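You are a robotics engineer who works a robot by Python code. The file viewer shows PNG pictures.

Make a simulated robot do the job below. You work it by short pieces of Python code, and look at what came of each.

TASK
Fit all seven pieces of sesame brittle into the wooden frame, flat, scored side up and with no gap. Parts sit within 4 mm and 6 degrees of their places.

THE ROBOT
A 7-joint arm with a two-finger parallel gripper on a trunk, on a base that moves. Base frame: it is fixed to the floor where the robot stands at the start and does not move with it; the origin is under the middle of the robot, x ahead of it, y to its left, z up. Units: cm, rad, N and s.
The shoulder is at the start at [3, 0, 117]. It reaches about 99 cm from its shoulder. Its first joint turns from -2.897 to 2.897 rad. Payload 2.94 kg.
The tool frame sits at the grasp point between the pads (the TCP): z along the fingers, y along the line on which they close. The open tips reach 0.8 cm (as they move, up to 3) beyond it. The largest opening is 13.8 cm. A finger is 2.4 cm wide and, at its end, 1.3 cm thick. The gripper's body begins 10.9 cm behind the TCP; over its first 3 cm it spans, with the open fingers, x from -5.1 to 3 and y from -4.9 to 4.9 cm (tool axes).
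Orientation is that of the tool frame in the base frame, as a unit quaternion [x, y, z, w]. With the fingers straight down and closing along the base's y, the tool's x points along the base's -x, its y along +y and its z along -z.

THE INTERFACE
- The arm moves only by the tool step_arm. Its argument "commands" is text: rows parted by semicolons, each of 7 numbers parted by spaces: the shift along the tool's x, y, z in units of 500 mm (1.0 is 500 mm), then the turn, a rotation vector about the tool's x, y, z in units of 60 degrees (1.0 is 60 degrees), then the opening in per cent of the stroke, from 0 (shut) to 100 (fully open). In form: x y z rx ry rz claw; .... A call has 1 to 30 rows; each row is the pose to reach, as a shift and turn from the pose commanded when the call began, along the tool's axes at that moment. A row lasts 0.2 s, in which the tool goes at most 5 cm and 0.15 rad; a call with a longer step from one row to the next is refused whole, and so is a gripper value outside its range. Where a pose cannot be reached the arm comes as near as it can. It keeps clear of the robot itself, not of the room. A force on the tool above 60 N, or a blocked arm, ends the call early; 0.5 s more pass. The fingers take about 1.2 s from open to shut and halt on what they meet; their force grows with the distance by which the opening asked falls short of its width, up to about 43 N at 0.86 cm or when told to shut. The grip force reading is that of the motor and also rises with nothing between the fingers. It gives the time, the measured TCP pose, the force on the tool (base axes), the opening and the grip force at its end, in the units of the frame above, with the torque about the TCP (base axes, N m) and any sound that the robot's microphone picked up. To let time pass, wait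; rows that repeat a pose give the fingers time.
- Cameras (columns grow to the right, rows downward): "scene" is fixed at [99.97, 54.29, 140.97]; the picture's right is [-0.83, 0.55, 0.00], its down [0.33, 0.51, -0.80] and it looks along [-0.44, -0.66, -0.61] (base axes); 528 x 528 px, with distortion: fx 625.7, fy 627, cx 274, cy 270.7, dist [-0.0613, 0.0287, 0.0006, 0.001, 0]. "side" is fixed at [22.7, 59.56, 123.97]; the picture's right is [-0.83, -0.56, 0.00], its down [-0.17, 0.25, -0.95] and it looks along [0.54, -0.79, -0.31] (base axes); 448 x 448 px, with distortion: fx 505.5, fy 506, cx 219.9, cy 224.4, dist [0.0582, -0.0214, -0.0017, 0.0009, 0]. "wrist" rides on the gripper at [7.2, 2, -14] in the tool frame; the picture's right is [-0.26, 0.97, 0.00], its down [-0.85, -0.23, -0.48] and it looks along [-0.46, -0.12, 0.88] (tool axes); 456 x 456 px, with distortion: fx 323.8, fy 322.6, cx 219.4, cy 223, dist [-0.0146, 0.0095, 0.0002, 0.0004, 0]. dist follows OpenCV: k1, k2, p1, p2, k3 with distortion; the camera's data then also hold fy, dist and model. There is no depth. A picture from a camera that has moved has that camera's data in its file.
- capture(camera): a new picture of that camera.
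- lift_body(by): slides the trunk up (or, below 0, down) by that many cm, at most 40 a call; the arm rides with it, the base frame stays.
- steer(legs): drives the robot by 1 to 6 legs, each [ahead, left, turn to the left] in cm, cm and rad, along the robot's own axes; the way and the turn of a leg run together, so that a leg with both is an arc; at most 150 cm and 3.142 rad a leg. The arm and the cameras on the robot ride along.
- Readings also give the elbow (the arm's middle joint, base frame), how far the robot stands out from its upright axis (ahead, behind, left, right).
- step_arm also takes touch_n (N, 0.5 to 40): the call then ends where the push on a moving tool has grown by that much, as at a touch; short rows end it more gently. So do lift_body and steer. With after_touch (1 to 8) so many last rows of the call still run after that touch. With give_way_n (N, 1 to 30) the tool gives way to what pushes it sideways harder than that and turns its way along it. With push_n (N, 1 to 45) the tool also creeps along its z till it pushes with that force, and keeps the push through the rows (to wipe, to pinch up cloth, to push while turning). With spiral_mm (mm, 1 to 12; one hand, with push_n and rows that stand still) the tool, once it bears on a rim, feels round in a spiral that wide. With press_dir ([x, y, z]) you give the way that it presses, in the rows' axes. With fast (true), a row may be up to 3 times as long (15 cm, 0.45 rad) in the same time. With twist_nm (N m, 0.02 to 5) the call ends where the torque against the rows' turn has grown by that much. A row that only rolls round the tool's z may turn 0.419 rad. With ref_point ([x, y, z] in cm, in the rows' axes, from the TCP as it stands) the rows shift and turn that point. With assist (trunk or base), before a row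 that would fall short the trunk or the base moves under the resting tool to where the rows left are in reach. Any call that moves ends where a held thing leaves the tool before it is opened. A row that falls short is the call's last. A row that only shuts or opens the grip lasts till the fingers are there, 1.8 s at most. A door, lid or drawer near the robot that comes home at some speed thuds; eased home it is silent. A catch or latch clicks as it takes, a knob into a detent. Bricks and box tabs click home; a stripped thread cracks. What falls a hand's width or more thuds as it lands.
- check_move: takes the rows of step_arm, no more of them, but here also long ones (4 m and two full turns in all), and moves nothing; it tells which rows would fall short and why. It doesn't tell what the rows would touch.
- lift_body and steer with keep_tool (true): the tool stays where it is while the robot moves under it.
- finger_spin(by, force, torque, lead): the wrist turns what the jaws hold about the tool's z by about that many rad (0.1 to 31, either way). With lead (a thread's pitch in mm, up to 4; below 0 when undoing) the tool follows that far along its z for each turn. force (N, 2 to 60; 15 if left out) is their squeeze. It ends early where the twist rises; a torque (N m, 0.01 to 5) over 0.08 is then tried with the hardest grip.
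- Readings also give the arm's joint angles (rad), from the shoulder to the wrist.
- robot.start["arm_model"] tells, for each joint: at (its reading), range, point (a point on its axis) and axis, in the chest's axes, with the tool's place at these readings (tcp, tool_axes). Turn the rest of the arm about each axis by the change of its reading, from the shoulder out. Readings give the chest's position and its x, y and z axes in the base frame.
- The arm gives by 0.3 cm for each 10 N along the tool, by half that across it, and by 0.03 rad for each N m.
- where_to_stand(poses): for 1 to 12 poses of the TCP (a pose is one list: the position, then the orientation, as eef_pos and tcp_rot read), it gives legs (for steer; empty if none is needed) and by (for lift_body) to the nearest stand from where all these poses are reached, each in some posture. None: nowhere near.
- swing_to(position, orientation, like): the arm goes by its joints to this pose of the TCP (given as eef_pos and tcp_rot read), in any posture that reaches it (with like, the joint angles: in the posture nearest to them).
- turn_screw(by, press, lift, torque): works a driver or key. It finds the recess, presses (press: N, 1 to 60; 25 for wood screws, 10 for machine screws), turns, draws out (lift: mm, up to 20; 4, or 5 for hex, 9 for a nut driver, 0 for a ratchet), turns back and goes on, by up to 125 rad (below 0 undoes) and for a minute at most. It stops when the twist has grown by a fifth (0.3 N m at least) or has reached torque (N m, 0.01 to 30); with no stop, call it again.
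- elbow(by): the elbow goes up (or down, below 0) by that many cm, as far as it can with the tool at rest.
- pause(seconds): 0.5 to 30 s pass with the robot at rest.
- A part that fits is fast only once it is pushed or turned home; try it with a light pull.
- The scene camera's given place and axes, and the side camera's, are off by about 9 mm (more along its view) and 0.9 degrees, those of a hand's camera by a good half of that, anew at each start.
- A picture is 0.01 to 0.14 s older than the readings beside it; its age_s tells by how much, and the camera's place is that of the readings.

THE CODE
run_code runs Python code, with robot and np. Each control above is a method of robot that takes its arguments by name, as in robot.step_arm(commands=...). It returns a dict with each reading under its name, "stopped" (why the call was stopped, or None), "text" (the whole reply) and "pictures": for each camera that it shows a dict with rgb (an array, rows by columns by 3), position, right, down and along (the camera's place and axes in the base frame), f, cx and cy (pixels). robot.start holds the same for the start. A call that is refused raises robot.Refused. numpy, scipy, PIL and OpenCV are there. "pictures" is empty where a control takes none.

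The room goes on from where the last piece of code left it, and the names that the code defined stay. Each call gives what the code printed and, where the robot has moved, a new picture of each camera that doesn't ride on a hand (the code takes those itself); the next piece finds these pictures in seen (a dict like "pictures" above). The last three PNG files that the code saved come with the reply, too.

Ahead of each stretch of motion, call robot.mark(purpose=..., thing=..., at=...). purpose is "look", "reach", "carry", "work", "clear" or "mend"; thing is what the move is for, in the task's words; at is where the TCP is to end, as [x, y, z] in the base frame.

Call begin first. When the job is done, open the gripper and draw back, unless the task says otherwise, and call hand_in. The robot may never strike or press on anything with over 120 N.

Request:
begin()

```text
The code runs in /workdir/runs/start0.
time: 0.0
eef_pos: [44.52, -9.3, 111.36]
tcp_rot: [0.0, 1.0, -0.001, 0.0]
wrist_force: [0.0, 0.2, 0.3]
torque: [-0.01, -0.02, 0.02]
grip_width: 13.78
grasp_force: 0.0
joint angles: [-0.023, 0.192, -0.272, 1.871, 0.058, 1.086, -0.272]
elbow: [12.75, -0.93, 151.46]
trunk travel left (down, up): [-39.0, 6.4]
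robot x, y, heading: [-0.03, -0.2, -0.0]
stands out: [49.6, 28.3, 28.3, 28.3]
chest position: [-0.03, 0.1, 117.02]
chest axes: [[1.0, 0.0, 0.0], [0.0, 1.0, 0.0], [0.0, 0.0, 1.0]]
at 0 s; pictures: scene, side
```

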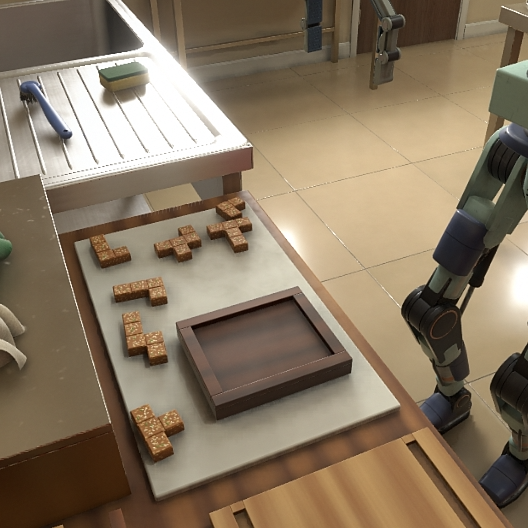

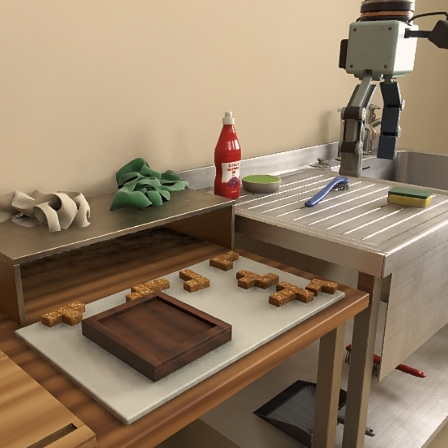

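```python
import cv2, json
from PIL import Image
print(robot.start.keys())
print(robot.start['text'])
print(robot.start['arm_model'])
P={}
for c in ['scene','side','wrist']:
    r=robot.capture(camera=c)
    p=r['pictures'][c]; P[c]=p
    print({k:v for k,v in p.items() if k!='rgb'})
def up(img,box,s,name):
    x0,y0,x1,y1=box
    im=cv2.resize(img[y0:y1,x0:x1],None,fx=s,fy=s,interpolation=cv2.INTER_CUBIC)
    Image.fromarray(im).save(name)
up(P['scene']['rgb'],(60,180,410,510),3,'a.png')
up(P['side']['rgb'],(0,230,360,430),3,'b.png')
up(P['wrist']['rgb'],(0,0,456,456),2,'c.png')
```

```text
dict_keys(['stopped', 'text', 'time', 'eef_pos', 'tcp_rot', 'wrist_force', 'torque', 'grip_width', 'grasp_force', 'joint angles', 'elbow', 'trunk travel left (down, up)', 'robot x, y, heading', 'stands out', 'chest position', 'chest axes', 'pictures', 'arm_model'])
time: 0.0
eef_pos: [44.52, -9.3, 111.36]
tcp_rot: [0.0, 1.0, -0.001, 0.0]
wrist_force: [0.0, 0.2, 0.3]
torque: [-0.01, -0.02, 0.02]
grip_width: 13.78
grasp_force: 0.0
joint angles: [-0.023, 0.192, -0.272, 1.871, 0.058, 1.086, -0.272]
elbow: [12.75, -0.93, 151.46]
trunk travel left (down, up): [-39.0, 6.4]
robot x, y, heading: [-0.03, -0.2, -0.0]
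stands out: [49.6, 28.3, 28.3, 28.3]
chest position: [-0.03, 0.1, 117.02]
chest axes: [[1.0, 0.0, 0.0], [0.0, 1.0, 0.0], [0.0, 0.0, 1.0]]
{'at': [-0.02286, 0.19146, -0.27227, 1.87134, 0.05794, 1.08629, -0.27157], 'range': [[-2.86234, 2.86234], [-1.46608, 2.05949], [-2.56563, 2.56563], [0.03491, 2.56563], [-2.86234, 2.86234], [-2.00713, 2.00713], [-3.00197, 3.00197]], 'point': [[3.0, 0.0, -14.0], [3.0, 0.0, 0.0], [5.06, 0.05, 10.6], [13.11, -0.69, 34.71], [24.24, -3.59, 32.52], [44.53, -9.24, 21.44], [44.53, -9.24, 14.44]], 'axis': [[0.0, 0.0, -1.0], [-0.0229, 0.9997, 0.0], [0.1903, 0.0043, 0.9817], [0.2419, 0.9689, -0.0512], [0.8525, -0.2375, -0.4657], [0.2683, 0.9633, 0.0], [0.0001, 0.0, -1.0]], 'slides': [False, False, False, False, False, False, False], 'tcp': [44.53, -9.24, -5.76], 'tool_axes': [[-1.0, 0.0001, -0.0001], [0.0001, 1.0, 0.0], [0.0001, 0.0, -1.0]]}
{'position': array([ 99.97,  54.29, 140.97]), 'right': array([-0.8334,  0.5527,  0.    ]), 'down': array([ 0.3349,  0.505 , -0.7955]), 'along': array([-0.4396, -0.663 , -0.606 ]), 'f': 625.7, 'cx': 274.0, 'cy': 270.7, 'fy': 627.0, 'dist': array([-0.0613,  0.0287,  0.0006,  0.001 ,  0.    ]), 'model': 'radial', 'age_s': 0.098}
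{'position': array([ 22.7 ,  59.56, 123.97]), 'right': array([-0.8254, -0.5645,  0.    ]), 'down': array([-0.1738,  0.2542, -0.9514]), 'along': array([ 0.5371, -0.7853, -0.3079]), 'f': 505.5, 'cx': 219.9, 'cy': 224.4, 'fy': 506.0, 'dist': array([ 0.0582, -0.0214, -0.0017,  0.0009,  0.    ]), 'model': 'radial', 'age_s': 0.112}
{'position': array([ 37.36,  -7.27, 125.1 ]), 'right': array([ 2.636e-01,  9.647e-01, -6.000e-04]), 'down': array([ 0.8487, -0.2316,  0.4755]), 'along': array([ 0.4586, -0.1258, -0.8797]), 'f': 323.8, 'cx': 219.4, 'cy': 223.0, 'fy': 322.6, 'dist': array([-0.0146,  0.0095,  0.0002,  0.0004,  0.    ]), 'model': 'radial', 'age_s': 0.097}
at 0 s; pictures: a.png, b.png, c.png
```

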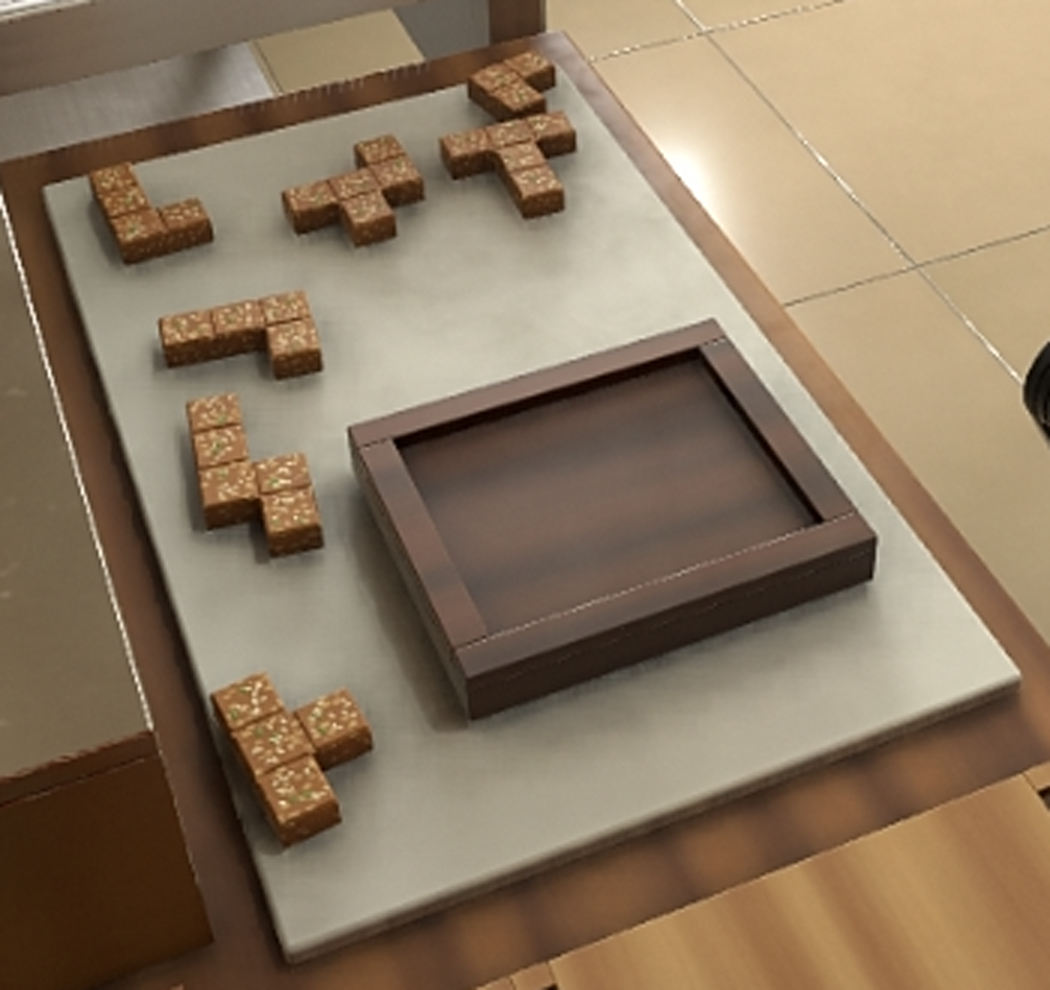

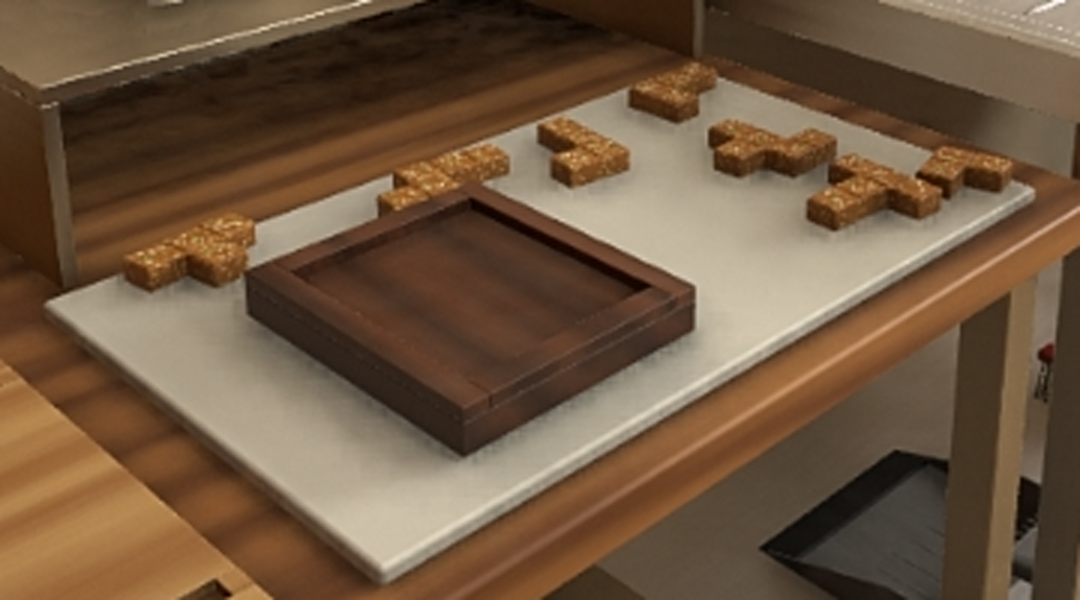

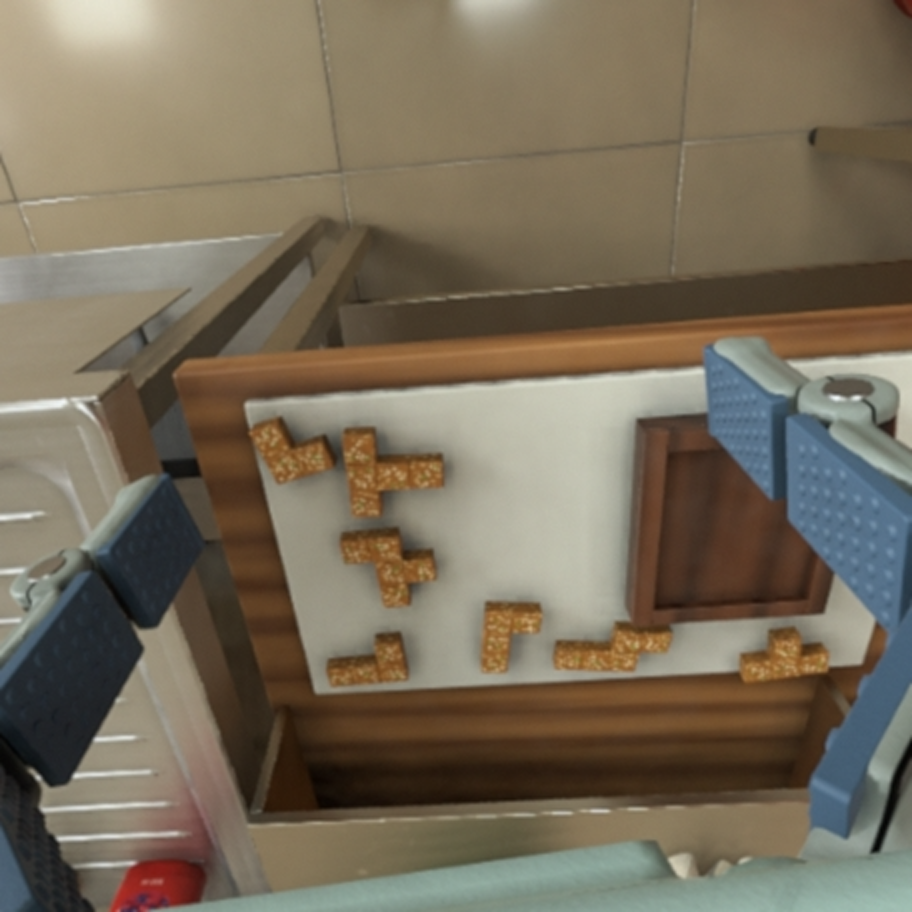

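```python
from scipy.spatial.transform import Rotation as Rot
from scipy.optimize import least_squares
def camRK(p):
    R=np.array([p['right'],p['down'],p['along']],float)
    U,_,Vt=np.linalg.svd(R); R=U@Vt
    K=np.array([[p['f'],0,p['cx']],[0,p['fy'],p['cy']],[0,0,1.]])
    return R,K
def proj(p,X):
    X=np.atleast_2d(np.array(X,float)); R,K=camRK(p)
    c=(X-p['position'])@R.T
    x=c[:,0]/c[:,2]; y=c[:,1]/c[:,2]; k1,k2,p1,p2,k3=p['dist']; r2=x*x+y*y
    f=1+k1*r2+k2*r2**2+k3*r2**3
    xd=x*f+2*p1*x*y+p2*(r2+2*x*x); yd=y*f+p1*(r2+2*y*y)+2*p2*x*y
    return np.c_[K[0,0]*xd+K[0,2],K[1,1]*yd+K[1,2]]
def ray(p,uv):
    R,K=camRK(p)
    n=cv2.undistortPoints(np.array(uv,float).reshape(-1,1,2),K,np.array(p['dist'],float)).reshape(-1,2)
    d=np.c_[n,np.ones(len(n))]@R
    return d/np.linalg.norm(d,axis=1)[:,None]
def onz(p,uv,z):
    d=ray(p,uv); t=(z-p['position'][2])/d[:,2]
    return p['position']+d*t[:,None]
def tri(obs):
    A=np.zeros((3,3));b=np.zeros(3)
    for p,uv in obs:
        d=ray(p,uv)[0]; M=np.eye(3)-np.outer(d,d); A+=M; b+=M@p['position']
    X=np.linalg.solve(A,b)
    return X,[np.round(proj(p,X)[0]-uv,1) for p,uv in obs]
sc=lambda u,v:np.array([60+(u+.5)/3-.5,180+(v+.5)/3-.5])
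sd=lambda u,v:np.array([(u+.5)/3-.5,230+(v+.5)/3-.5])
wr=lambda u,v:np.array([(u+.5)/2-.5,(v+.5)/2-.5])
pts={'slab_nl':dict(scene=sc(1020,677),side=sd(384,572)),
'slab_fl':dict(scene=sc(290,953),side=sd(46,303),wrist=wr(862,664)),
'slab_fr':dict(scene=sc(42,186),wrist=wr(315,693)),
'slab_nr':dict(side=sd(1034,188),wrist=wr(246,402)),
'fr_nr':dict(scene=sc(714,319),side=sd(695,287),wrist=wr(638,420)),
'fr_fr':dict(scene=sc(349,427),side=sd(475,181),wrist=wr(635,624)),
'fr_fl':dict(scene=sc(467,680),side=sd(247,270),wrist=wr(826,612)),
'fr_nl':dict(scene=sc(877,536),side=sd(464,408)),
'fr_nl_b':dict(scene=sc(873,579),side=sd(464,456)),
}
for k,o in pts.items():
    X,e=tri([(P[c],uv) for c,uv in o.items()]); print(k,X.round(2),e)
```

```text
slab_nl [60.71 22.6  83.1 ] [array([3.5, 9.1]), array([ 6., -8.])]
slab_fl [90.19 17.68 83.43] [array([-0.2,  8.3]), array([ 4.6, -5.1]), array([ 0.9, -1.7])]
slab_fr [ 81.2  -31.41  83.98] [array([2.4, 2.6]), array([-1.6,  2.9])]
slab_nr [ 52.59 -26.04  82.08] [array([0.5, 0.2]), array([0.3, 0.5])]
fr_nr [59.91  0.55 85.88] [array([2.9, 8.4]), array([ 5.4, -5. ]), array([0.3, 3.5])]
fr_fr [77.47 -2.02 86.24] [array([2. , 7.6]), array([ 2.8, -4.8]), array([-0.3,  0.2])]
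fr_fl [80.06 12.83 86.25] [array([2. , 7.8]), array([ 3.4, -5.1]), array([-0.2, -0.5])]
fr_nl [62.63 15.56 86.1 ] [array([2.5, 8.6]), array([ 4.8, -6.9])]
fr_nl_b [62.65 15.64 83.69] [array([2.6, 8.5]), array([ 4.8, -7. ])]
at 0 s; pictures: none, as the robot has not moved
```

```python
def crop(img,c,h=16,s=8,grid=True):
    u,v=int(round(c[0])),int(round(c[1]))
    pad=cv2.copyMakeBorder(img,h,h,h,h,cv2.BORDER_CONSTANT)
    im=cv2.resize(pad[v:v+2*h+1,u:u+2*h+1],None,fx=s,fy=s,interpolation=cv2.INTER_CUBIC).copy()
    x=(c[0]-u+h+.5)*s-.5;y=(c[1]-v+h+.5)*s-.5
    cv2.circle(im,(int(round(x)),int(round(y))),2,(0,255,255),-1)
    return im
tiles=[]
for k,o in pts.items():
    for c,uv in o.items():
        t=crop(P[c]['rgb'],uv,12,8); cv2.putText(t,k+' '+c,(2,14),0,.5,(255,0,255),1); tiles.append(t)
def sheet(tiles,n,name):
    tiles=list(tiles)
    while len(tiles)%n: tiles.append(np.zeros_like(tiles[0]))
    Image.fromarray(np.vstack([np.hstack(tiles[i:i+n]) for i in range(0,len(tiles),n)])).save(name)
sheet(tiles,6,'a.png')
up(P['wrist']['rgb'],(110,190,440,360),4,'b.png')
sheet([cv2.resize(P['scene']['rgb'][0:120,290:410],None,fx=5,fy=5,interpolation=cv2.INTER_CUBIC),cv2.resize(P['side']['rgb'][70:190,310:430],None,fx=5,fy=5,interpolation=cv2.INTER_CUBIC)],2,'c.png')
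```

```text
at 0 s; pictures: a.png, b.png, c.png
```

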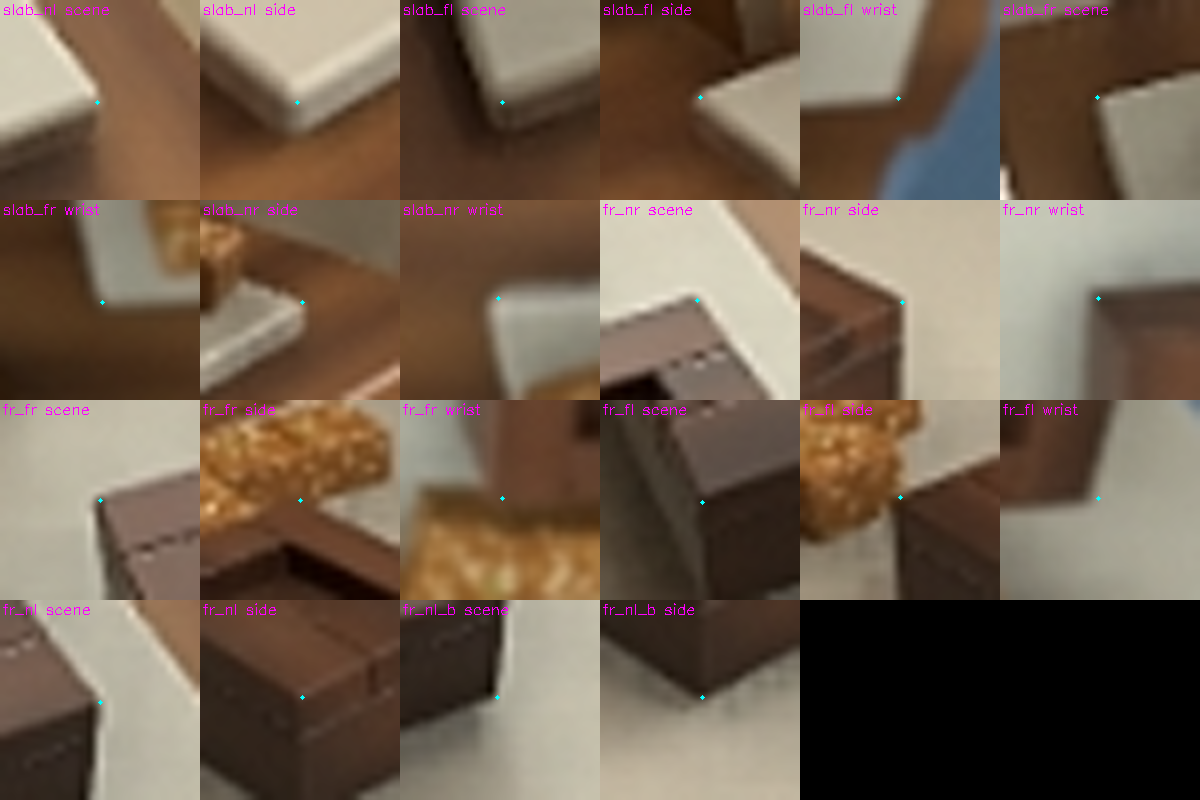

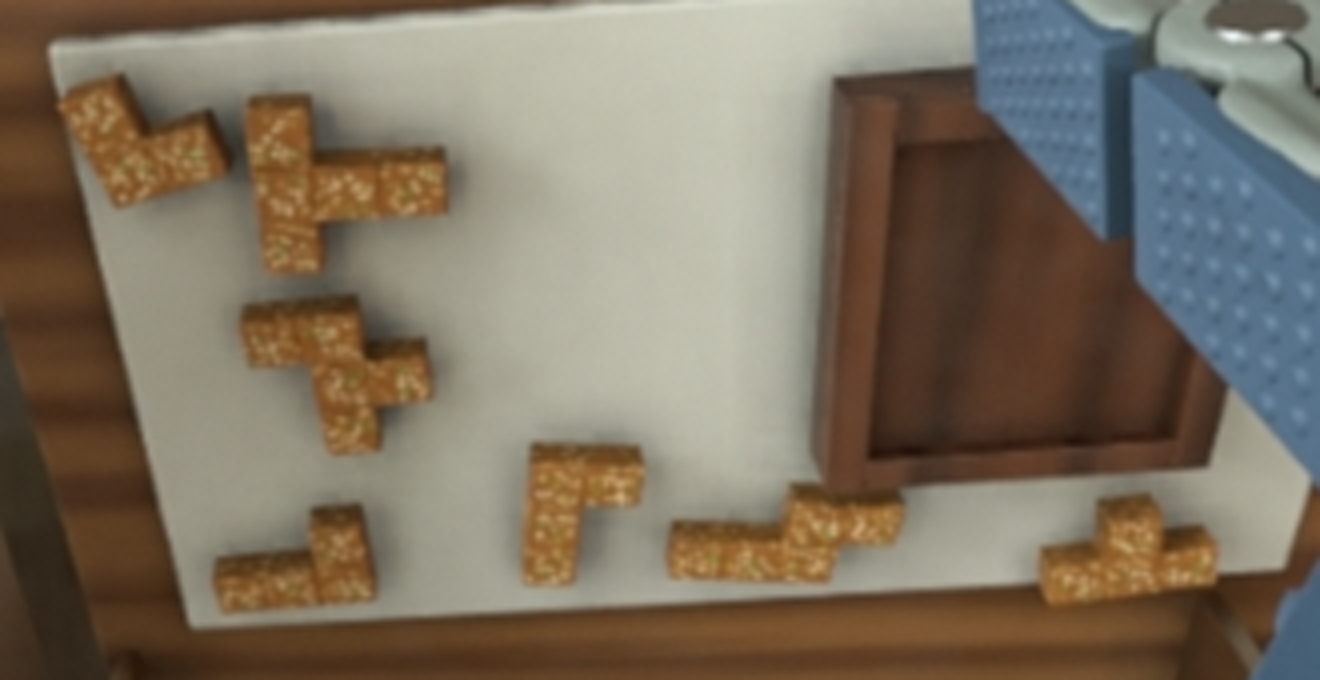

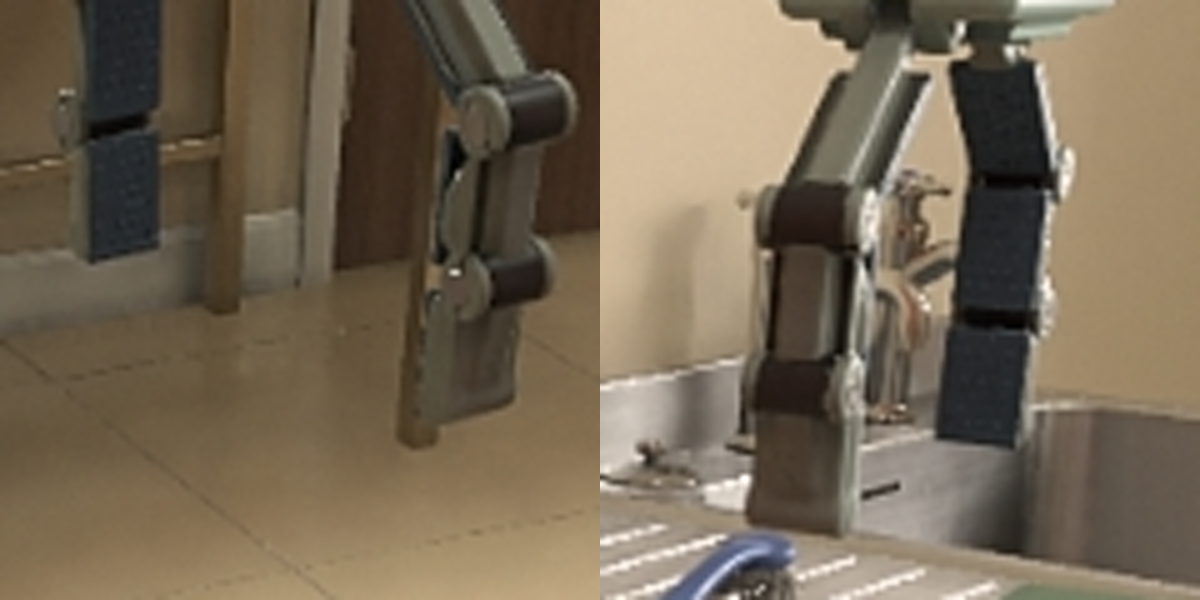

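```python
st=robot.start
def pose(r): return np.array(r['eef_pos'],float),Rot.from_quat(r['tcp_rot']).as_matrix()
t0,R0=pose(st)
print('cam in tool',R0.T@(P['wrist']['position']-t0), camRK(P['wrist'])[0]@R0)
def adj(p,d):
    # d: shift (camera axes, cm), rotation (camera axes, rad)
    R,K=camRK(p); q=dict(p)
    q['position']=np.array(p['position'])+R.T@d[:3]
    Rn=Rot.from_rotvec(d[3:]).as_matrix()@R
    q['right'],q['down'],q['along']=Rn
    return q
w4=lambda u,v:np.array([110+(u+.5)/4-.5,190+(v+.5)/4-.5])
s5=lambda u,v:np.array([290+(u+.5)/5-.5,(v+.5)/5-.5])
d5=lambda u,v:np.array([310+(u-600+.5)/5-.5,70+(v+.5)/5-.5])
pts['fr_nr']['wrist']=w4(850,95)
pts['fr_nr_b']=dict(wrist=w4(833,78),side=sd(694,329))
pts['fr_fl_b']=dict(scene=sc(470,719),side=sd(247,314))
pts['in_nr']=dict(scene=sc(699,346),side=sd(652,286),wrist=w4(894,146))
pts['in_fr']=dict(scene=sc(393,438),side=sd(469,196),wrist=w4(868,459))
pts['in_fl']=dict(scene=sc(486,638),side=sd(291,271),wrist=w4(1176,438))
pts['in_nl']=dict(scene=sc(825,521))
pts['slab_nl']['side']=sd(383,573)
tips={'scene':[((-1,-1),s5(90,262)),((1,-1),s5(159,248))],'side':[((-1,-1),d5(937,439)),((1,-1),d5(1017,447))],
'wrist':[((1,1),wr(705,347)),((-1,1),wr(709,434)),((1,-1),wr(166,475)),((-1,-1),wr(204,543))]}
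names=list(pts); cams=['scene','side','wrist']
X0=np.array([tri([(P[c],uv) for c,uv in pts[k].items()])[0] if len(pts[k])>1 else onz(P['scene'],pts[k]['scene'],86)[0] for k in names])
def res(x,show=False):
    D={c:x[6*i:6*i+6] for i,c in enumerate(cams)}; Q={c:adj(P[c],D[c]) for c in cams}
    zs,zf,hw,tz=x[18:22]; X=x[22:].reshape(-1,3); r=[]
    for k,Xi in zip(names,X):
        for c,uv in pts[k].items():
            e=proj(Q[c],Xi)[0]-uv; r+=list(e/.6)
            if show: print(k,c,e.round(1),Xi.round(2))
        r.append((Xi[2]-(zs if k.startswith('slab') or k.endswith('_b') else zf))/.03)
    for c in cams:
        for (a,b),uv in tips[c]:
            e=proj(Q[c],t0+R0@np.array([a*hw,b*6.89,tz]))[0]-uv; r+=list(e/1.0)
            if show: print('tip',c,e.round(1))
        s=.55 if c=='wrist' else 1
        r+=list(D[c][:3]/(np.array([.5,.5,.8])*s))+list(D[c][3:]/(.01*s))
    r+=[(hw-1.15)/.1,(tz-.8)/.1]
    return np.array(r)
s=least_squares(res,np.r_[np.zeros(18),83,86,1.2,.8,X0.ravel()])
res(s.x,True); print(s.x[:18].reshape(3,6).round(3),s.x[18:22],s.cost)
D={c:s.x[6*i:6*i+6] for i,c in enumerate(cams)}; Q={c:adj(P[c],D[c]) for c in cams}
XB=dict(zip(names,s.x[22:].reshape(-1,3)))
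def top(p,z,x0=48,x1=94,y0=-35,y1=27,s=18):
    # picture: up=+x, left=+y
    ys=y1-(np.arange(int((y1-y0)*s)))/s; xs=x1-(np.arange(int((x1-x0)*s)))/s
    Y,X=np.meshgrid(ys,xs); uv=proj(p,np.c_[X.ravel(),Y.ravel(),np.full(X.size,z)]).astype(np.float32)
    return cv2.remap(p['rgb'],uv[:,0].reshape(X.shape),uv[:,1].reshape(X.shape),cv2.INTER_CUBIC)
for c,n in zip(['scene','wrist'],'ab'):
    im=top(Q[c],s.x[18]+1.4)
    for x in range(50,94,5): cv2.line(im,(0,(94-x)*18),(12,(94-x)*18),(0,255,255),1); cv2.putText(im,str(x),(14,(94-x)*18+4),0,.4,(0,255,255))
    for y in range(-30,27,5): cv2.line(im,((27-y)*18,0),((27-y)*18,12),(0,255,255),1); cv2.putText(im,str(y),((27-y)*18-8,24),0,.4,(0,255,255))
    Image.fromarray(im).save(n+'.png')
```

```text
cam in tool [  7.16         2.00251597 -13.74403252] [[-0.26356677  0.96464021 -0.00135196]
 [-0.8486742  -0.2325474  -0.47505137]
 [-0.45856804 -0.12406039  0.87995703]]
slab_nl scene [ 1.1 -0.6] [60.44 23.44 83.07]
slab_nl side [-0.7 -1.5] [60.44 23.44 83.07]
slab_fl scene [-0.2 -0.5] [89.72 18.25 83.09]
slab_fl side [-0.4 -0.6] [89.72 18.25 83.09]
slab_fl wrist [ 0.6 -0.5] [89.72 18.25 83.09]
slab_fr scene [-0.1 -0.5] [ 80.84 -30.68  83.1 ]
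slab_fr wrist [ 0.3 -0. ] [ 80.84 -30.68  83.1 ]
slab_nr side [ 0.2 -0.3] [ 51.62 -25.27  83.1 ]
slab_nr wrist [0.1 0. ] [ 51.62 -25.27  83.1 ]
fr_nr scene [ 0.4 -0.4] [59.53  1.35 85.78]
fr_nr side [1.1 0. ] [59.53  1.35 85.78]
fr_nr wrist [0.7 1.4] [59.53  1.35 85.78]
fr_fr scene [0.1 0.2] [76.94 -1.5  85.81]
fr_fr side [-0.2 -0. ] [76.94 -1.5  85.81]
fr_fr wrist [-0.4 -0.1] [76.94 -1.5  85.81]
fr_fl scene [ 0.3 -0.2] [79.6  13.37 85.81]
fr_fl side [-0.7  0.4] [79.6  13.37 85.81]
fr_fl wrist [-0.6  0.2] [79.6  13.37 85.81]
fr_nl scene [-0.1 -0.1] [62.23 16.26 85.8 ]
fr_nl side [-0.   0.2] [62.23 16.26 85.8 ]
fr_nl_b scene [-0.8  0.5] [62.26 16.21 83.13]
fr_nl_b side [0.6 1.3] [62.26 16.21 83.13]
fr_nr_b wrist [-0.5 -0.3] [59.9   1.26 83.12]
fr_nr_b side [-0.6  0.4] [59.9   1.26 83.12]
fr_fl_b scene [-0.3  1.1] [79.64 13.2  83.13]
fr_fl_b side [1.3 0.5] [79.64 13.2  83.13]
in_nr scene [-1.   0.4] [61.49  2.58 85.81]
in_nr side [ 0.3 -0.2] [61.49  2.58 85.81]
in_nr wrist [ 0.3 -1. ] [61.49  2.58 85.81]
in_fr scene [-0.3  0.4] [75.76  0.2  85.81]
in_fr side [0.6 0.2] [75.76  0.2  85.81]
in_fr wrist [ 0.1 -0.1] [75.76  0.2  85.81]
in_fl scene [ 0.7 -0.4] [77.9  11.99 85.79]
in_fl side [-0.8 -0.4] [77.9  11.99 85.79]
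in_fl wrist [-0.5  0.6] [77.9  11.99 85.79]
in_nl scene [-0.  0.] [63.44 14.42 85.8 ]
tip scene [0.7 0.3]
tip scene [-0.2  0. ]
tip side [-0.5 -0.2]
tip side [-0.6 -0.1]
tip wrist [-0.6 -0.3]
tip wrist [ 0.7 -1. ]
tip wrist [-0.1 -0. ]
tip wrist [-0.2  1. ]
[[ 0.739  0.231 -0.311  0.015 -0.005 -0.008]
 [-0.193 -0.632 -0.131  0.004 -0.008  0.007]
 [ 0.062 -0.505 -0.19  -0.003 -0.002  0.008]] [83.1043754  85.80047994  1.16755155  0.79728066] 45.16924220607903
at 0 s; pictures: a.png, b.png
```

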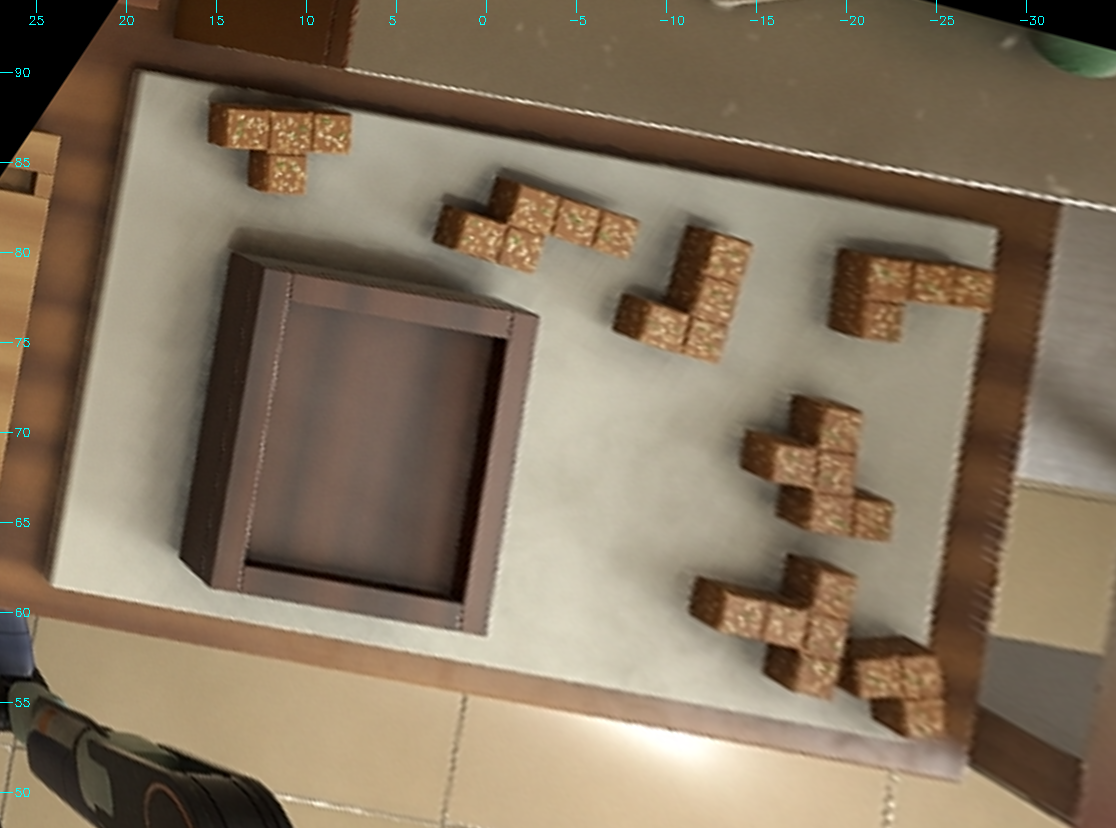

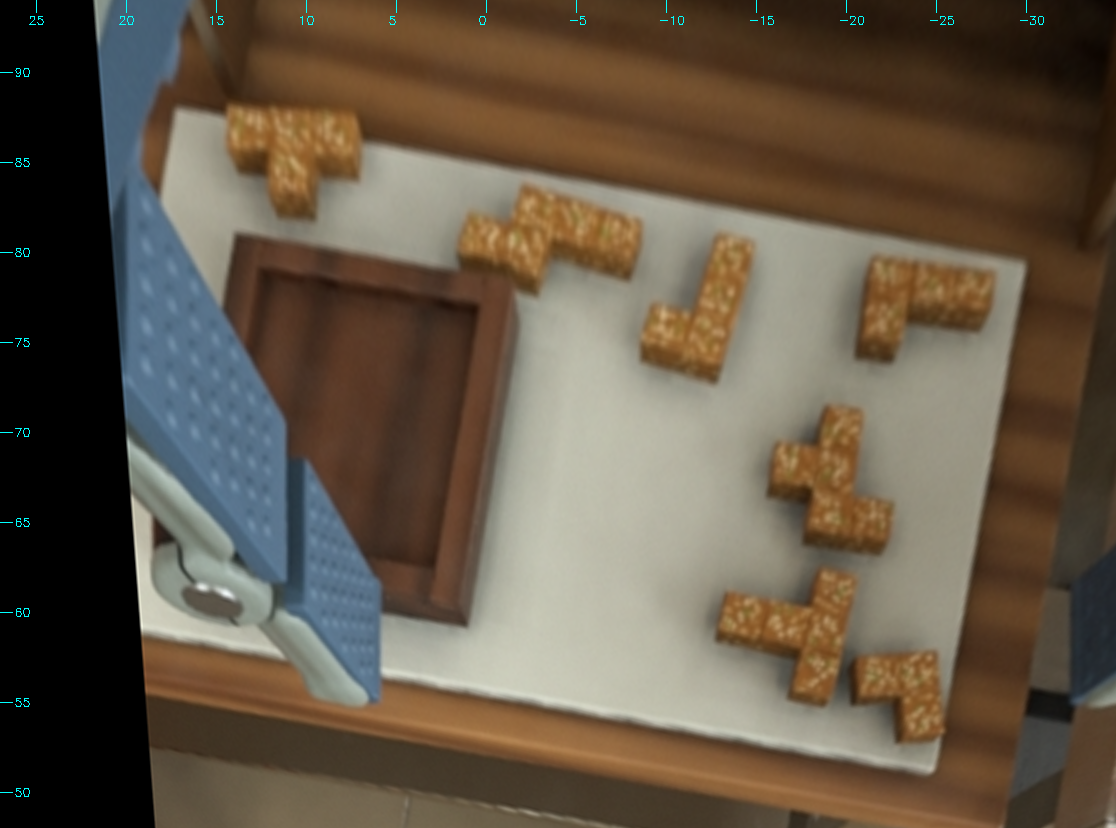

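```python
rc={'T4':[(0,0),(0,1),(0,2),(1,1)],'N':[(0,1),(0,2),(0,3),(1,0),(1,1)],'J':[(0,1),(1,1),(2,0),(2,1)],'L':[(0,0),(0,1),(0,2),(1,0)],
'F':[(0,1),(1,0),(1,1),(2,1),(2,2)],'T5':[(0,2),(1,0),(1,1),(1,2),(2,2)],'V':[(0,0),(0,1),(1,1)]}
cells={k:[(-r,-c) for r,c in v] for k,v in rc.items()}  # (x,y) in cell units
def rot(c,k):
    x,y=c
    for _ in range(k%4): x,y=-y,x
    return (x,y)
plc={}
for n,cs in cells.items():
    L=[]
    for k in range(4):
        r=[rot(c,k) for c in cs]
        for dx in range(-6,12):
            for dy in range(-6,12):
                q=frozenset((x+dx,y+dy) for x,y in r)
                if all(0<=x<6 and 0<=y<5 for x,y in q): L.append((k,dx,dy,q))
    plc[n]=L
sols=[]
def solve(free,left,cur):
    if not left: sols.append(dict(cur)); return
    c=min(free)
    for n in left:
        for p in plc[n]:
            if c in p[3] and p[3]<=free:
                cur[n]=p; solve(free-p[3],[m for m in left if m!=n],cur); del cur[n]
solve(frozenset((x,y) for x in range(6) for y in range(5)),list(cells),{})
print(len(sols))
for i,sx in enumerate(sols):
    print(i,{n:p[0] for n,p in sx.items()})
    for x in range(5,-1,-1):
        print(' '.join('%-2s'%[n for n,p in sx.items() if (x,y) in p[3]][0] for y in range(4,-1,-1)))
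# shelf
for nm,o in {'shelf_l':[(Q['scene'],np.array([111,423.])),(Q['side'],sd(45,90))],'shelf_r':[(Q['scene'],np.array([40,175.])),(Q['side'],np.array([235,200.])),(Q['wrist'],wr(250,818))],
 'sink_c':[(Q['scene'],np.array([252,145.])),(Q['side'],np.array([385,254.])),(Q['wrist'],wr(97,401))]}.items():
    print(nm,tri(o))
up(P['scene']['rgb'],(80,185,270,315),7,'a.png')
up(P['scene']['rgb'],(100,270,220,470),5,'b.png')
```

```text
2
0 {'N': 3, 'L': 2, 'T5': 2, 'F': 0, 'T4': 3, 'J': 2, 'V': 1}
V  V  J  J  T4
V  F  J  T4 T4
F  F  J  N  T4
T5 F  F  N  N 
T5 T5 T5 L  N 
T5 L  L  L  N 
1 {'V': 3, 'J': 0, 'T4': 1, 'F': 2, 'N': 1, 'T5': 0, 'L': 0}
N  L  L  L  T5
N  L  T5 T5 T5
N  N  F  F  T5
T4 N  J  F  F 
T4 T4 J  F  V 
T4 J  J  V  V 
shelf_l (array([91.65114126, 15.5531297 , 93.72250296]), [array([-0.1, -0.4]), array([-0.2,  0.2])])
shelf_r (array([ 82.40881914, -35.072567  ,  93.63907931]), [array([0.6, 0.2]), array([-0.1,  0.7]), array([-0.6,  1.5])])
sink_c (array([ 46.64817838, -30.68767815,  90.19653294]), [array([-0.2, -0.1]), array([-0.6, -0.2]), array([-0.3, -1.2])])
at 0 s; pictures: a.png, b.png
```

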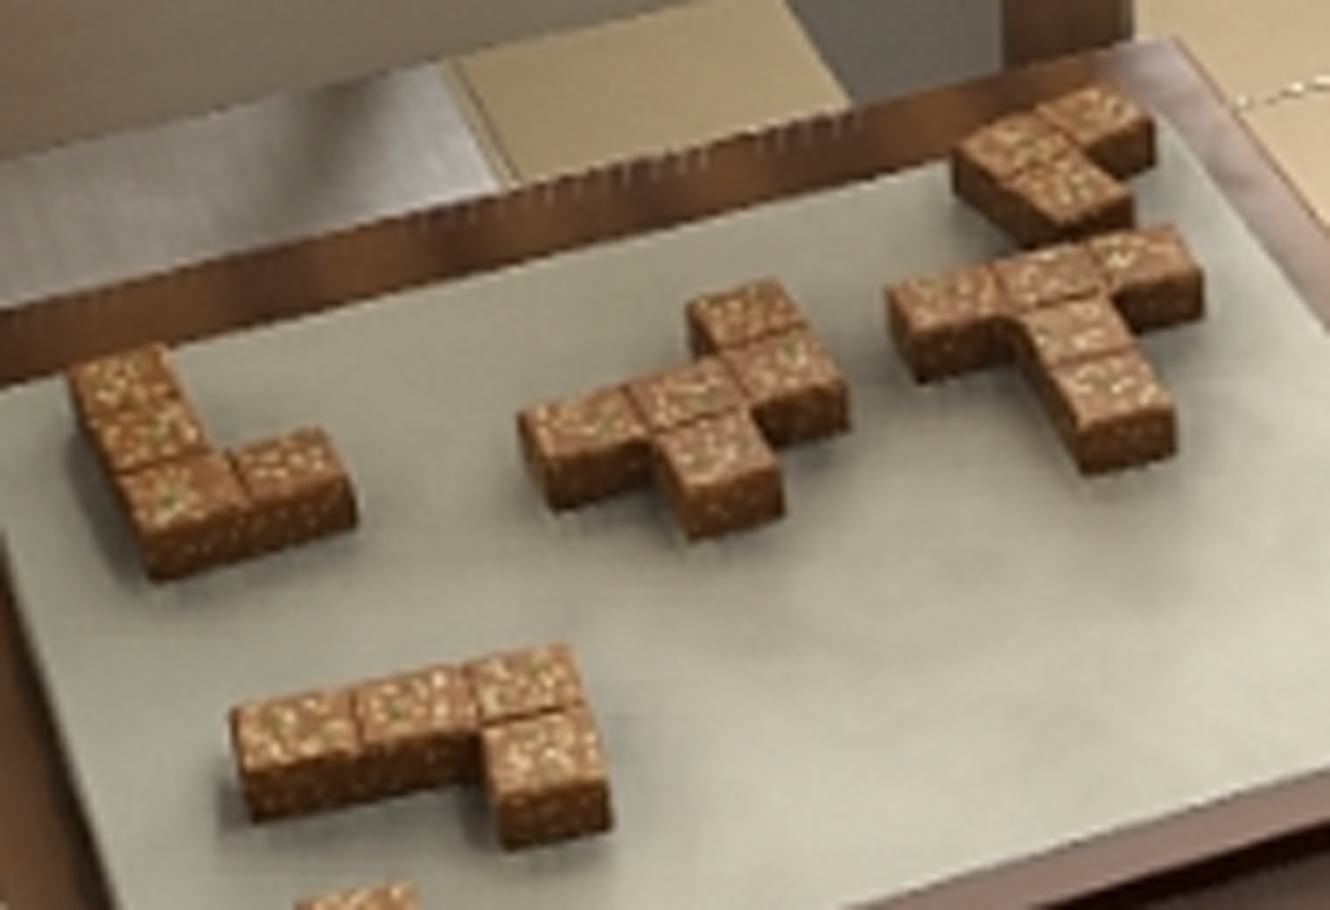

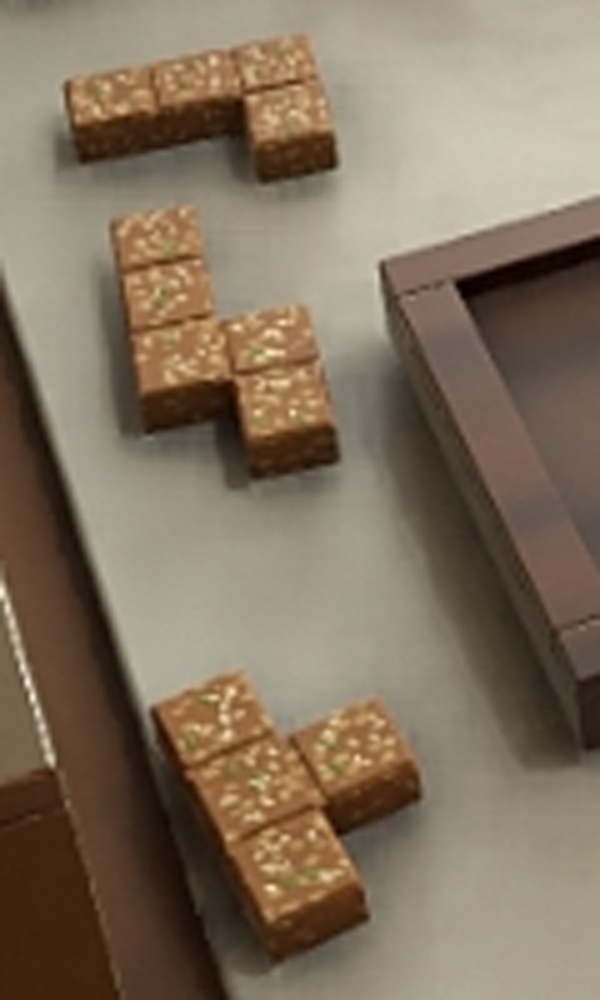

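```python
from scipy.ndimage import map_coordinates, gaussian_filter1d
def outline(cs):
    S=set(cs); E={}
    for x,y in cs:
        if (x,y-1) not in S: E[(x-.5,y-.5)]=(x+.5,y-.5)
        if (x+1,y) not in S: E[(x+.5,y-.5)]=(x+.5,y+.5)
        if (x,y+1) not in S: E[(x+.5,y+.5)]=(x-.5,y+.5)
        if (x-1,y) not in S: E[(x-.5,y+.5)]=(x-.5,y-.5)
    v=[min(E)]
    while E[v[-1]]!=v[0]: v.append(E[v[-1]])
    v=np.array(v); a=v-np.roll(v,1,0); b=np.roll(v,-1,0)-v
    keep=np.abs(a-b).sum(1)>0
    inw=np.c_[-a[:,1],a[:,0]]+np.c_[-b[:,1],b[:,0]]
    return v[keep],inw[keep]
OUT={n:outline(c) for n,c in cells.items()}
def R2(t): return np.array([[np.cos(t),-np.sin(t)],[np.sin(t),np.cos(t)]])
def Rz(t): return Rot.from_rotvec([0,0,t]).as_matrix()
tv=lambda u,v:(94-v/18,27-u/18)
d2r=np.pi/180
M={'zs':np.array([83.1]),'h':np.array([1.4]),'c':np.array([2.3]),'g':np.array([.04]),
'frame':np.array([69.62,7.33,-10*d2r]),'fd':np.array([14.45,11.95,1.6,2.7,.9]), # inner x, inner y, rim, height, depth
'slab':np.array([70.65,-3.57,-10.3*d2r,29.75,49.6]),
'T4':np.r_[tv(250,127),-4*d2r],'N':np.r_[tv(497,195),-15*d2r],'J':np.r_[tv(692,247),-13*d2r],'L':np.r_[tv(892,279),-7*d2r],
'F':np.r_[tv(801,423),-7*d2r],'T5':np.r_[tv(754,579),-9*d2r],'V':np.r_[tv(878,677),5*d2r],
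'scene':D['scene'].copy(),'side':D['side'].copy(),'wrist':D['wrist'].copy()}
def pverts(M,n,key=None):
    v,i=OUT[n]; q=M[key or n]; loc=v*M['c'][0]+i*M['g'][0]
    xy=loc@R2(q[2]).T+q[:2]
    z=M['zs'][0]+((M['fd'][3]-M['fd'][4]) if key and key.endswith('_in') else 0)
    return np.r_[np.c_[xy,np.full(len(xy),z+M['h'][0])],np.c_[xy,np.full(len(xy),z)]]
sq=np.array([[-.5,-.5],[.5,-.5],[.5,.5],[-.5,.5]])
def fverts(M,key='frame'):
    q=M[key];a,b,w,H,d=M['fd'];z=M['zs'][0]
    o=(sq*[a+2*w,b+2*w])@R2(q[2]).T+q[:2]; i=(sq*[a,b])@R2(q[2]).T+q[:2]
    return np.r_[np.c_[o,[z+H]*4],np.c_[o,[z]*4],np.c_[i,[z+H]*4],np.c_[i,[z+H-d]*4]]
def sverts(M):
    q=M['slab']; return np.c_[(sq*q[3:5])@R2(q[2]).T+q[:2],[M['zs'][0]]*4]
def verts(M,o):
    if o.startswith('frame'): return fverts(M,o)
    if o=='slab': return sverts(M)
    return pverts(M,o.split('_')[0],o)
IM={c+'0':dict(p=P[c],cam=c,objs=list(cells)+['frame','slab'],mask=None) for c in cams}
m=np.zeros((456,456),np.uint8); cv2.fillPoly(m,[np.array([[698,335],[770,330],[912,380],[912,850],[800,850],[812,720],[868,610],[780,520],[700,440]])//2],1); IM['wrist0']['mask']=m
def camof(M,k):
    I=IM[k]; d=M[I['cam']].copy()
    if 'n_'+k in M: d=d+M['n_'+k]
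    return adj(I['p'],d)
def inpoly(pt,poly):
    x,y=pt[:,0][:,None],pt[:,1][:,None]; a=poly; b=np.roll(poly,-1,0)
    c=((a[:,1]>y)!=(b[:,1]>y))&(x<(b[:,0]-a[:,0])*(y-a[:,1])/(b[:,1]-a[:,1]+1e-12)+a[:,0])
    return c.sum(1)%2==1
def hit(M,q,uv,objs):
    # first object met by each ray and its height
    d=ray(q,uv); best=np.full(len(d),-1); bz=np.full(len(d),-1e3)
    for j,o in enumerate(objs):
        if o=='slab': continue
        V=verts(M,o); fr=o.startswith('frame'); n=4 if fr else len(V)//2
        for z in np.linspace(V[0,2],V[n,2],28):
            xy=(q['position']+d*((z-q['position'][2])/d[:,2])[:,None])[:,:2]
            ins=inpoly(xy,V[:n,:2])
            if fr and z>V[12,2]: ins&=~inpoly(xy,V[8:12,:2])
            u=ins&(z>bz); best[u]=j; bz[u]=z
    return best,bz
def edges(o,V):
    if o=='slab': return [(i,(i+1)%4,'slab') for i in range(4)]
    fr=o.startswith('frame'); n=4 if fr else len(V)//2
    E=[(i,(i+1)%n,'sil') for i in range(n)]+[(n+i,n+(i+1)%n,'sil') for i in range(n)]+[(i,n+i,'sil') for i in range(n)]
    if fr: E+=[(8+i,8+(i+1)%4,'in') for i in range(4)]+[(12+i,12+(i+1)%4,'fl') for i in range(4)]
    return E
def measure(M,k,rng=3.,step=2.5):
    I=IM[k]; q=camof(M,k); img=I['p']['rgb'].astype(float); objs=I['objs']; out=[]; H=img.shape[0]
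    for j,o in enumerate(objs):
        V=verts(M,o); uvV=proj(q,V); A=[];B=[];T=[];N=[];KD=[]
        for a,b,kind in edges(o,V):
            if kind=='slab':
                e=V[b]-V[a]
                if np.dot([e[1],-e[0]],(q['position']-V[a])[:2])>0: continue
            L=np.linalg.norm(V[b]-V[a])*q['f']/np.linalg.norm((V[a]+V[b])/2-q['position'])
            L=min(L,np.linalg.norm(uvV[a]-uvV[b]))
            if L<6: continue
            n=max(1,int((L-5)/(step*(4 if kind=='slab' else 1.5 if o.startswith('frame') else 1))))
            for t in (2.5+(np.arange(n)+.5)/n*(L-5))/L: A.append(a);B.append(b);T.append(t);KD.append(kind)
        if not A: continue
        A,B,T,KD=map(np.array,(A,B,T,KD)); X=V[A]+(V[B]-V[A])*T[:,None]
        dd=X-q['position']; front=(dd@q['along'])/np.linalg.norm(dd,axis=1)>.6
        uv=proj(q,X); tg=proj(q,X+(V[B]-V[A])*1e-3)-uv; tg/=np.linalg.norm(tg,axis=1)[:,None]; N=np.c_[-tg[:,1],tg[:,0]]
        ok=front&(uv>6).all(1)&(uv<H-7).all(1)
        if I['mask'] is not None:
            ii=np.clip(uv.round().astype(int),0,H-1); ok&=I['mask'][ii[:,1],ii[:,0]]==0
        if not ok.any(): continue
        A,B,T,KD,X,uv,N=[z[ok] for z in (A,B,T,KD,X,uv,N)]
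        _,z0=hit(M,q,uv,objs); vis=z0<X[:,2]+.12
        h1,_=hit(M,q,uv+N*.4,objs); h2,_=hit(M,q,uv-N*.4,objs); g1,zz1=hit(M,q,uv+N*3.5,objs); g2,zz2=hit(M,q,uv-N*3.5,objs)
        fj=[i for i,oo in enumerate(objs) if oo.startswith('frame')][0]
        ss=np.arange(-rng-2,rng+2.01,.25)
        for i in range(len(A)):
            n=N[i]; kind=KD[i]
            if kind=='sil':
                if (h1[i]==j)==(h2[i]==j): continue
                if h1[i]==j: n=-n; bg,bg2,ins=h2[i],g2[i],g1[i]
                else: bg,bg2,ins=h1[i],g1[i],g2[i]
                if bg!=bg2 or ins!=j: continue
                if bg==-1:
                    if not inpoly(onz(q,uv[i]+n*3.5,M['zs'][0])[:,:2],sverts(M)[:,:2])[0]: continue
                    w=np.array([0,.3,.7])
                elif bg==fj and o.endswith('_in') and vis[i] and max(A[i],B[i])<len(V)//2: w=-np.array([.5,.5,0])
                else: continue
            elif kind=='slab':
                if g1[i]>=0 or g2[i]>=0: continue
                w=None
            else:
                if not vis[i] or g1[i]!=j or g2[i]!=j: continue
                w=None
            pp=uv[i]+ss[:,None]*n
            prof=np.stack([map_coordinates(img[...,c],[pp[:,1],pp[:,0]],order=1) for c in range(3)],1)
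            gr=gaussian_filter1d(prof,2.5,axis=0,order=1)*4
            gg=gr@w if w is not None else np.abs(gr@np.array([.3,.5,.2]))
            sel=np.where(np.abs(ss)<=rng)[0]; mi=sel[np.argmax(gg[sel])]
            if mi in (sel[0],sel[-1]) or gg[mi]<(2.5 if kind in('in','fl') else 6): continue
            y0,y1,y2=gg[mi-1:mi+2]; off=ss[mi]+.25*.5*(y0-y2)/(y0-2*y1+y2)
            out.append((o,A[i],B[i],T[i],uv[i]+off*n,n,kind))
    G={}
    for o in objs:
        r=[e for e in out if e[0]==o]
        if r: G[o]=[np.array([e[i] for e in r]) for i in range(1,7)]
    I['meas']=G
TIPS={c+'0':[(t0+R0@np.array([a*1.17,b*6.89,.8]),uv) for (a,b),uv in tips[c]] for c in cams}
def resid(M,ks,detail=False):
    r=[];det={}
    VV={}
    for k in ks:
        q=camof(M,k); Xs=[];U=[];Ns=[];ow=[]
        for o,(A,B,T,uv,n,kd) in IM[k]['meas'].items():
            if o not in VV: VV[o]=verts(M,o)
            V=VV[o]; Xs.append(V[A]+(V[B]-V[A])*T[:,None]);U.append(uv);Ns.append(n);ow+=[o]*len(A)
        if Xs:
            e=((proj(q,np.vstack(Xs))-np.vstack(U))*np.vstack(Ns)).sum(1); r.append(e/.5)
            det[k]=(len(e),round(float(np.median(np.abs(e))),2))
    if detail: return det
    r=np.concatenate(r); r=np.sign(r)*np.sqrt(np.log1p(r*r))*.6
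    ex=[]
    for k in ks:
        for X,uv in TIPS.get(k,[]): ex+=list((proj(camof(M,k),X)[0]-uv)/1.)
        if 'n_'+k in M: ex+=list(M['n_'+k]/np.array([.04]*3+[.0015]*3))
    for c in cams:
        s_=.55 if c=='wrist' else 1
        ex+=list(M[c][:3]/(np.array([.5,.5,.8])*s_))+list(M[c][3:]/(.01*s_))
    return np.r_[r,ex]
def fit(M,ks,keys,rngs=(3,2,1.5)):
    for rg in rngs:
        for k in ks: measure(M,k,rg)
        sz=np.cumsum([0]+[len(M[k]) for k in keys]); x0=np.concatenate([M[k] for k in keys])
        def un(x):
            N=dict(M)
            for i,k in enumerate(keys): N[k]=x[sz[i]:sz[i+1]]
            return N
        s=least_squares(lambda x:np.r_[resid(un(x),ks),(x-x0)*.3],x0,x_scale='jac',max_nfev=15)
        M.update(un(s.x))
    print(resid(M,ks,True))
def overlay(M,k,box,s,name,objs=None,dots=True):
    q=camof(M,k);x0,y0,x1,y1=box
    im=cv2.resize(q['rgb'][y0:y1,x0:x1],None,fx=s,fy=s,interpolation=cv2.INTER_CUBIC).copy()
    f=lambda uv:tuple((((uv-[x0,y0]+.5)*s-.5)*16).round().astype(int).tolist())
    for o in (objs or IM[k]['objs']):
        V=verts(M,o)
        for a,b,kd in edges(o,V):
            X=V[a]+(V[b]-V[a])*np.linspace(0,1,max(4,int(np.linalg.norm(V[b]-V[a])*4)))[:,None]; uv=proj(q,X)
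            _,z=hit(M,q,uv,IM[k]['objs'])
            for u,ok in zip(uv,z<X[:,2]+.15):
                if ok and np.abs(u).max()<2000: cv2.circle(im,f(u),12,(0,255,255),-1,cv2.LINE_AA,4)
    if dots:
        for o,g in IM[k].get('meas',{}).items():
            for u in g[3]: cv2.circle(im,f(u),16,(255,0,255),-1,cv2.LINE_AA,4)
    Image.fromarray(im).save(name)
import time; tt=time.time()
fit(M,list(IM),list(M))
for k,v in M.items(): print(k,v.round(3))
print(time.time()-tt)
overlay(M,'scene0',(60,180,410,510),3,'a.png');overlay(M,'side0',(0,230,360,430),3,'b.png');overlay(M,'wrist0',(110,190,440,360),4,'c.png')
```

```text
{'scene0': (488, 0.13), 'side0': (272, 0.14), 'wrist0': (336, 0.15)}
zs [83.381]
h [1.32]
c [2.381]
g [0.057]
frame [69.743  7.192 -0.172]
fd [14.464 12.06   1.517  2.627  0.765]
slab [70.785 -3.768 -0.181 29.453 49.42 ]
T4 [ 8.6956e+01  1.3247e+01 -5.3000e-02]
N [83.195 -0.435 -0.297]
J [ 80.471 -11.259  -0.285]
L [ 78.585 -22.38   -0.126]
F [ 70.624 -17.362  -0.141]
T5 [ 62.266 -14.612  -0.218]
V [ 56.568 -21.646   0.071]
scene [ 0.928  0.321  0.06   0.013 -0.001 -0.014]
side [-0.22  -0.123  0.166 -0.004 -0.009  0.005]
wrist [ 0.059 -0.554 -0.203 -0.    -0.002  0.007]
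7.926415205001831
at 0 s; pictures: a.png, b.png, c.png
```

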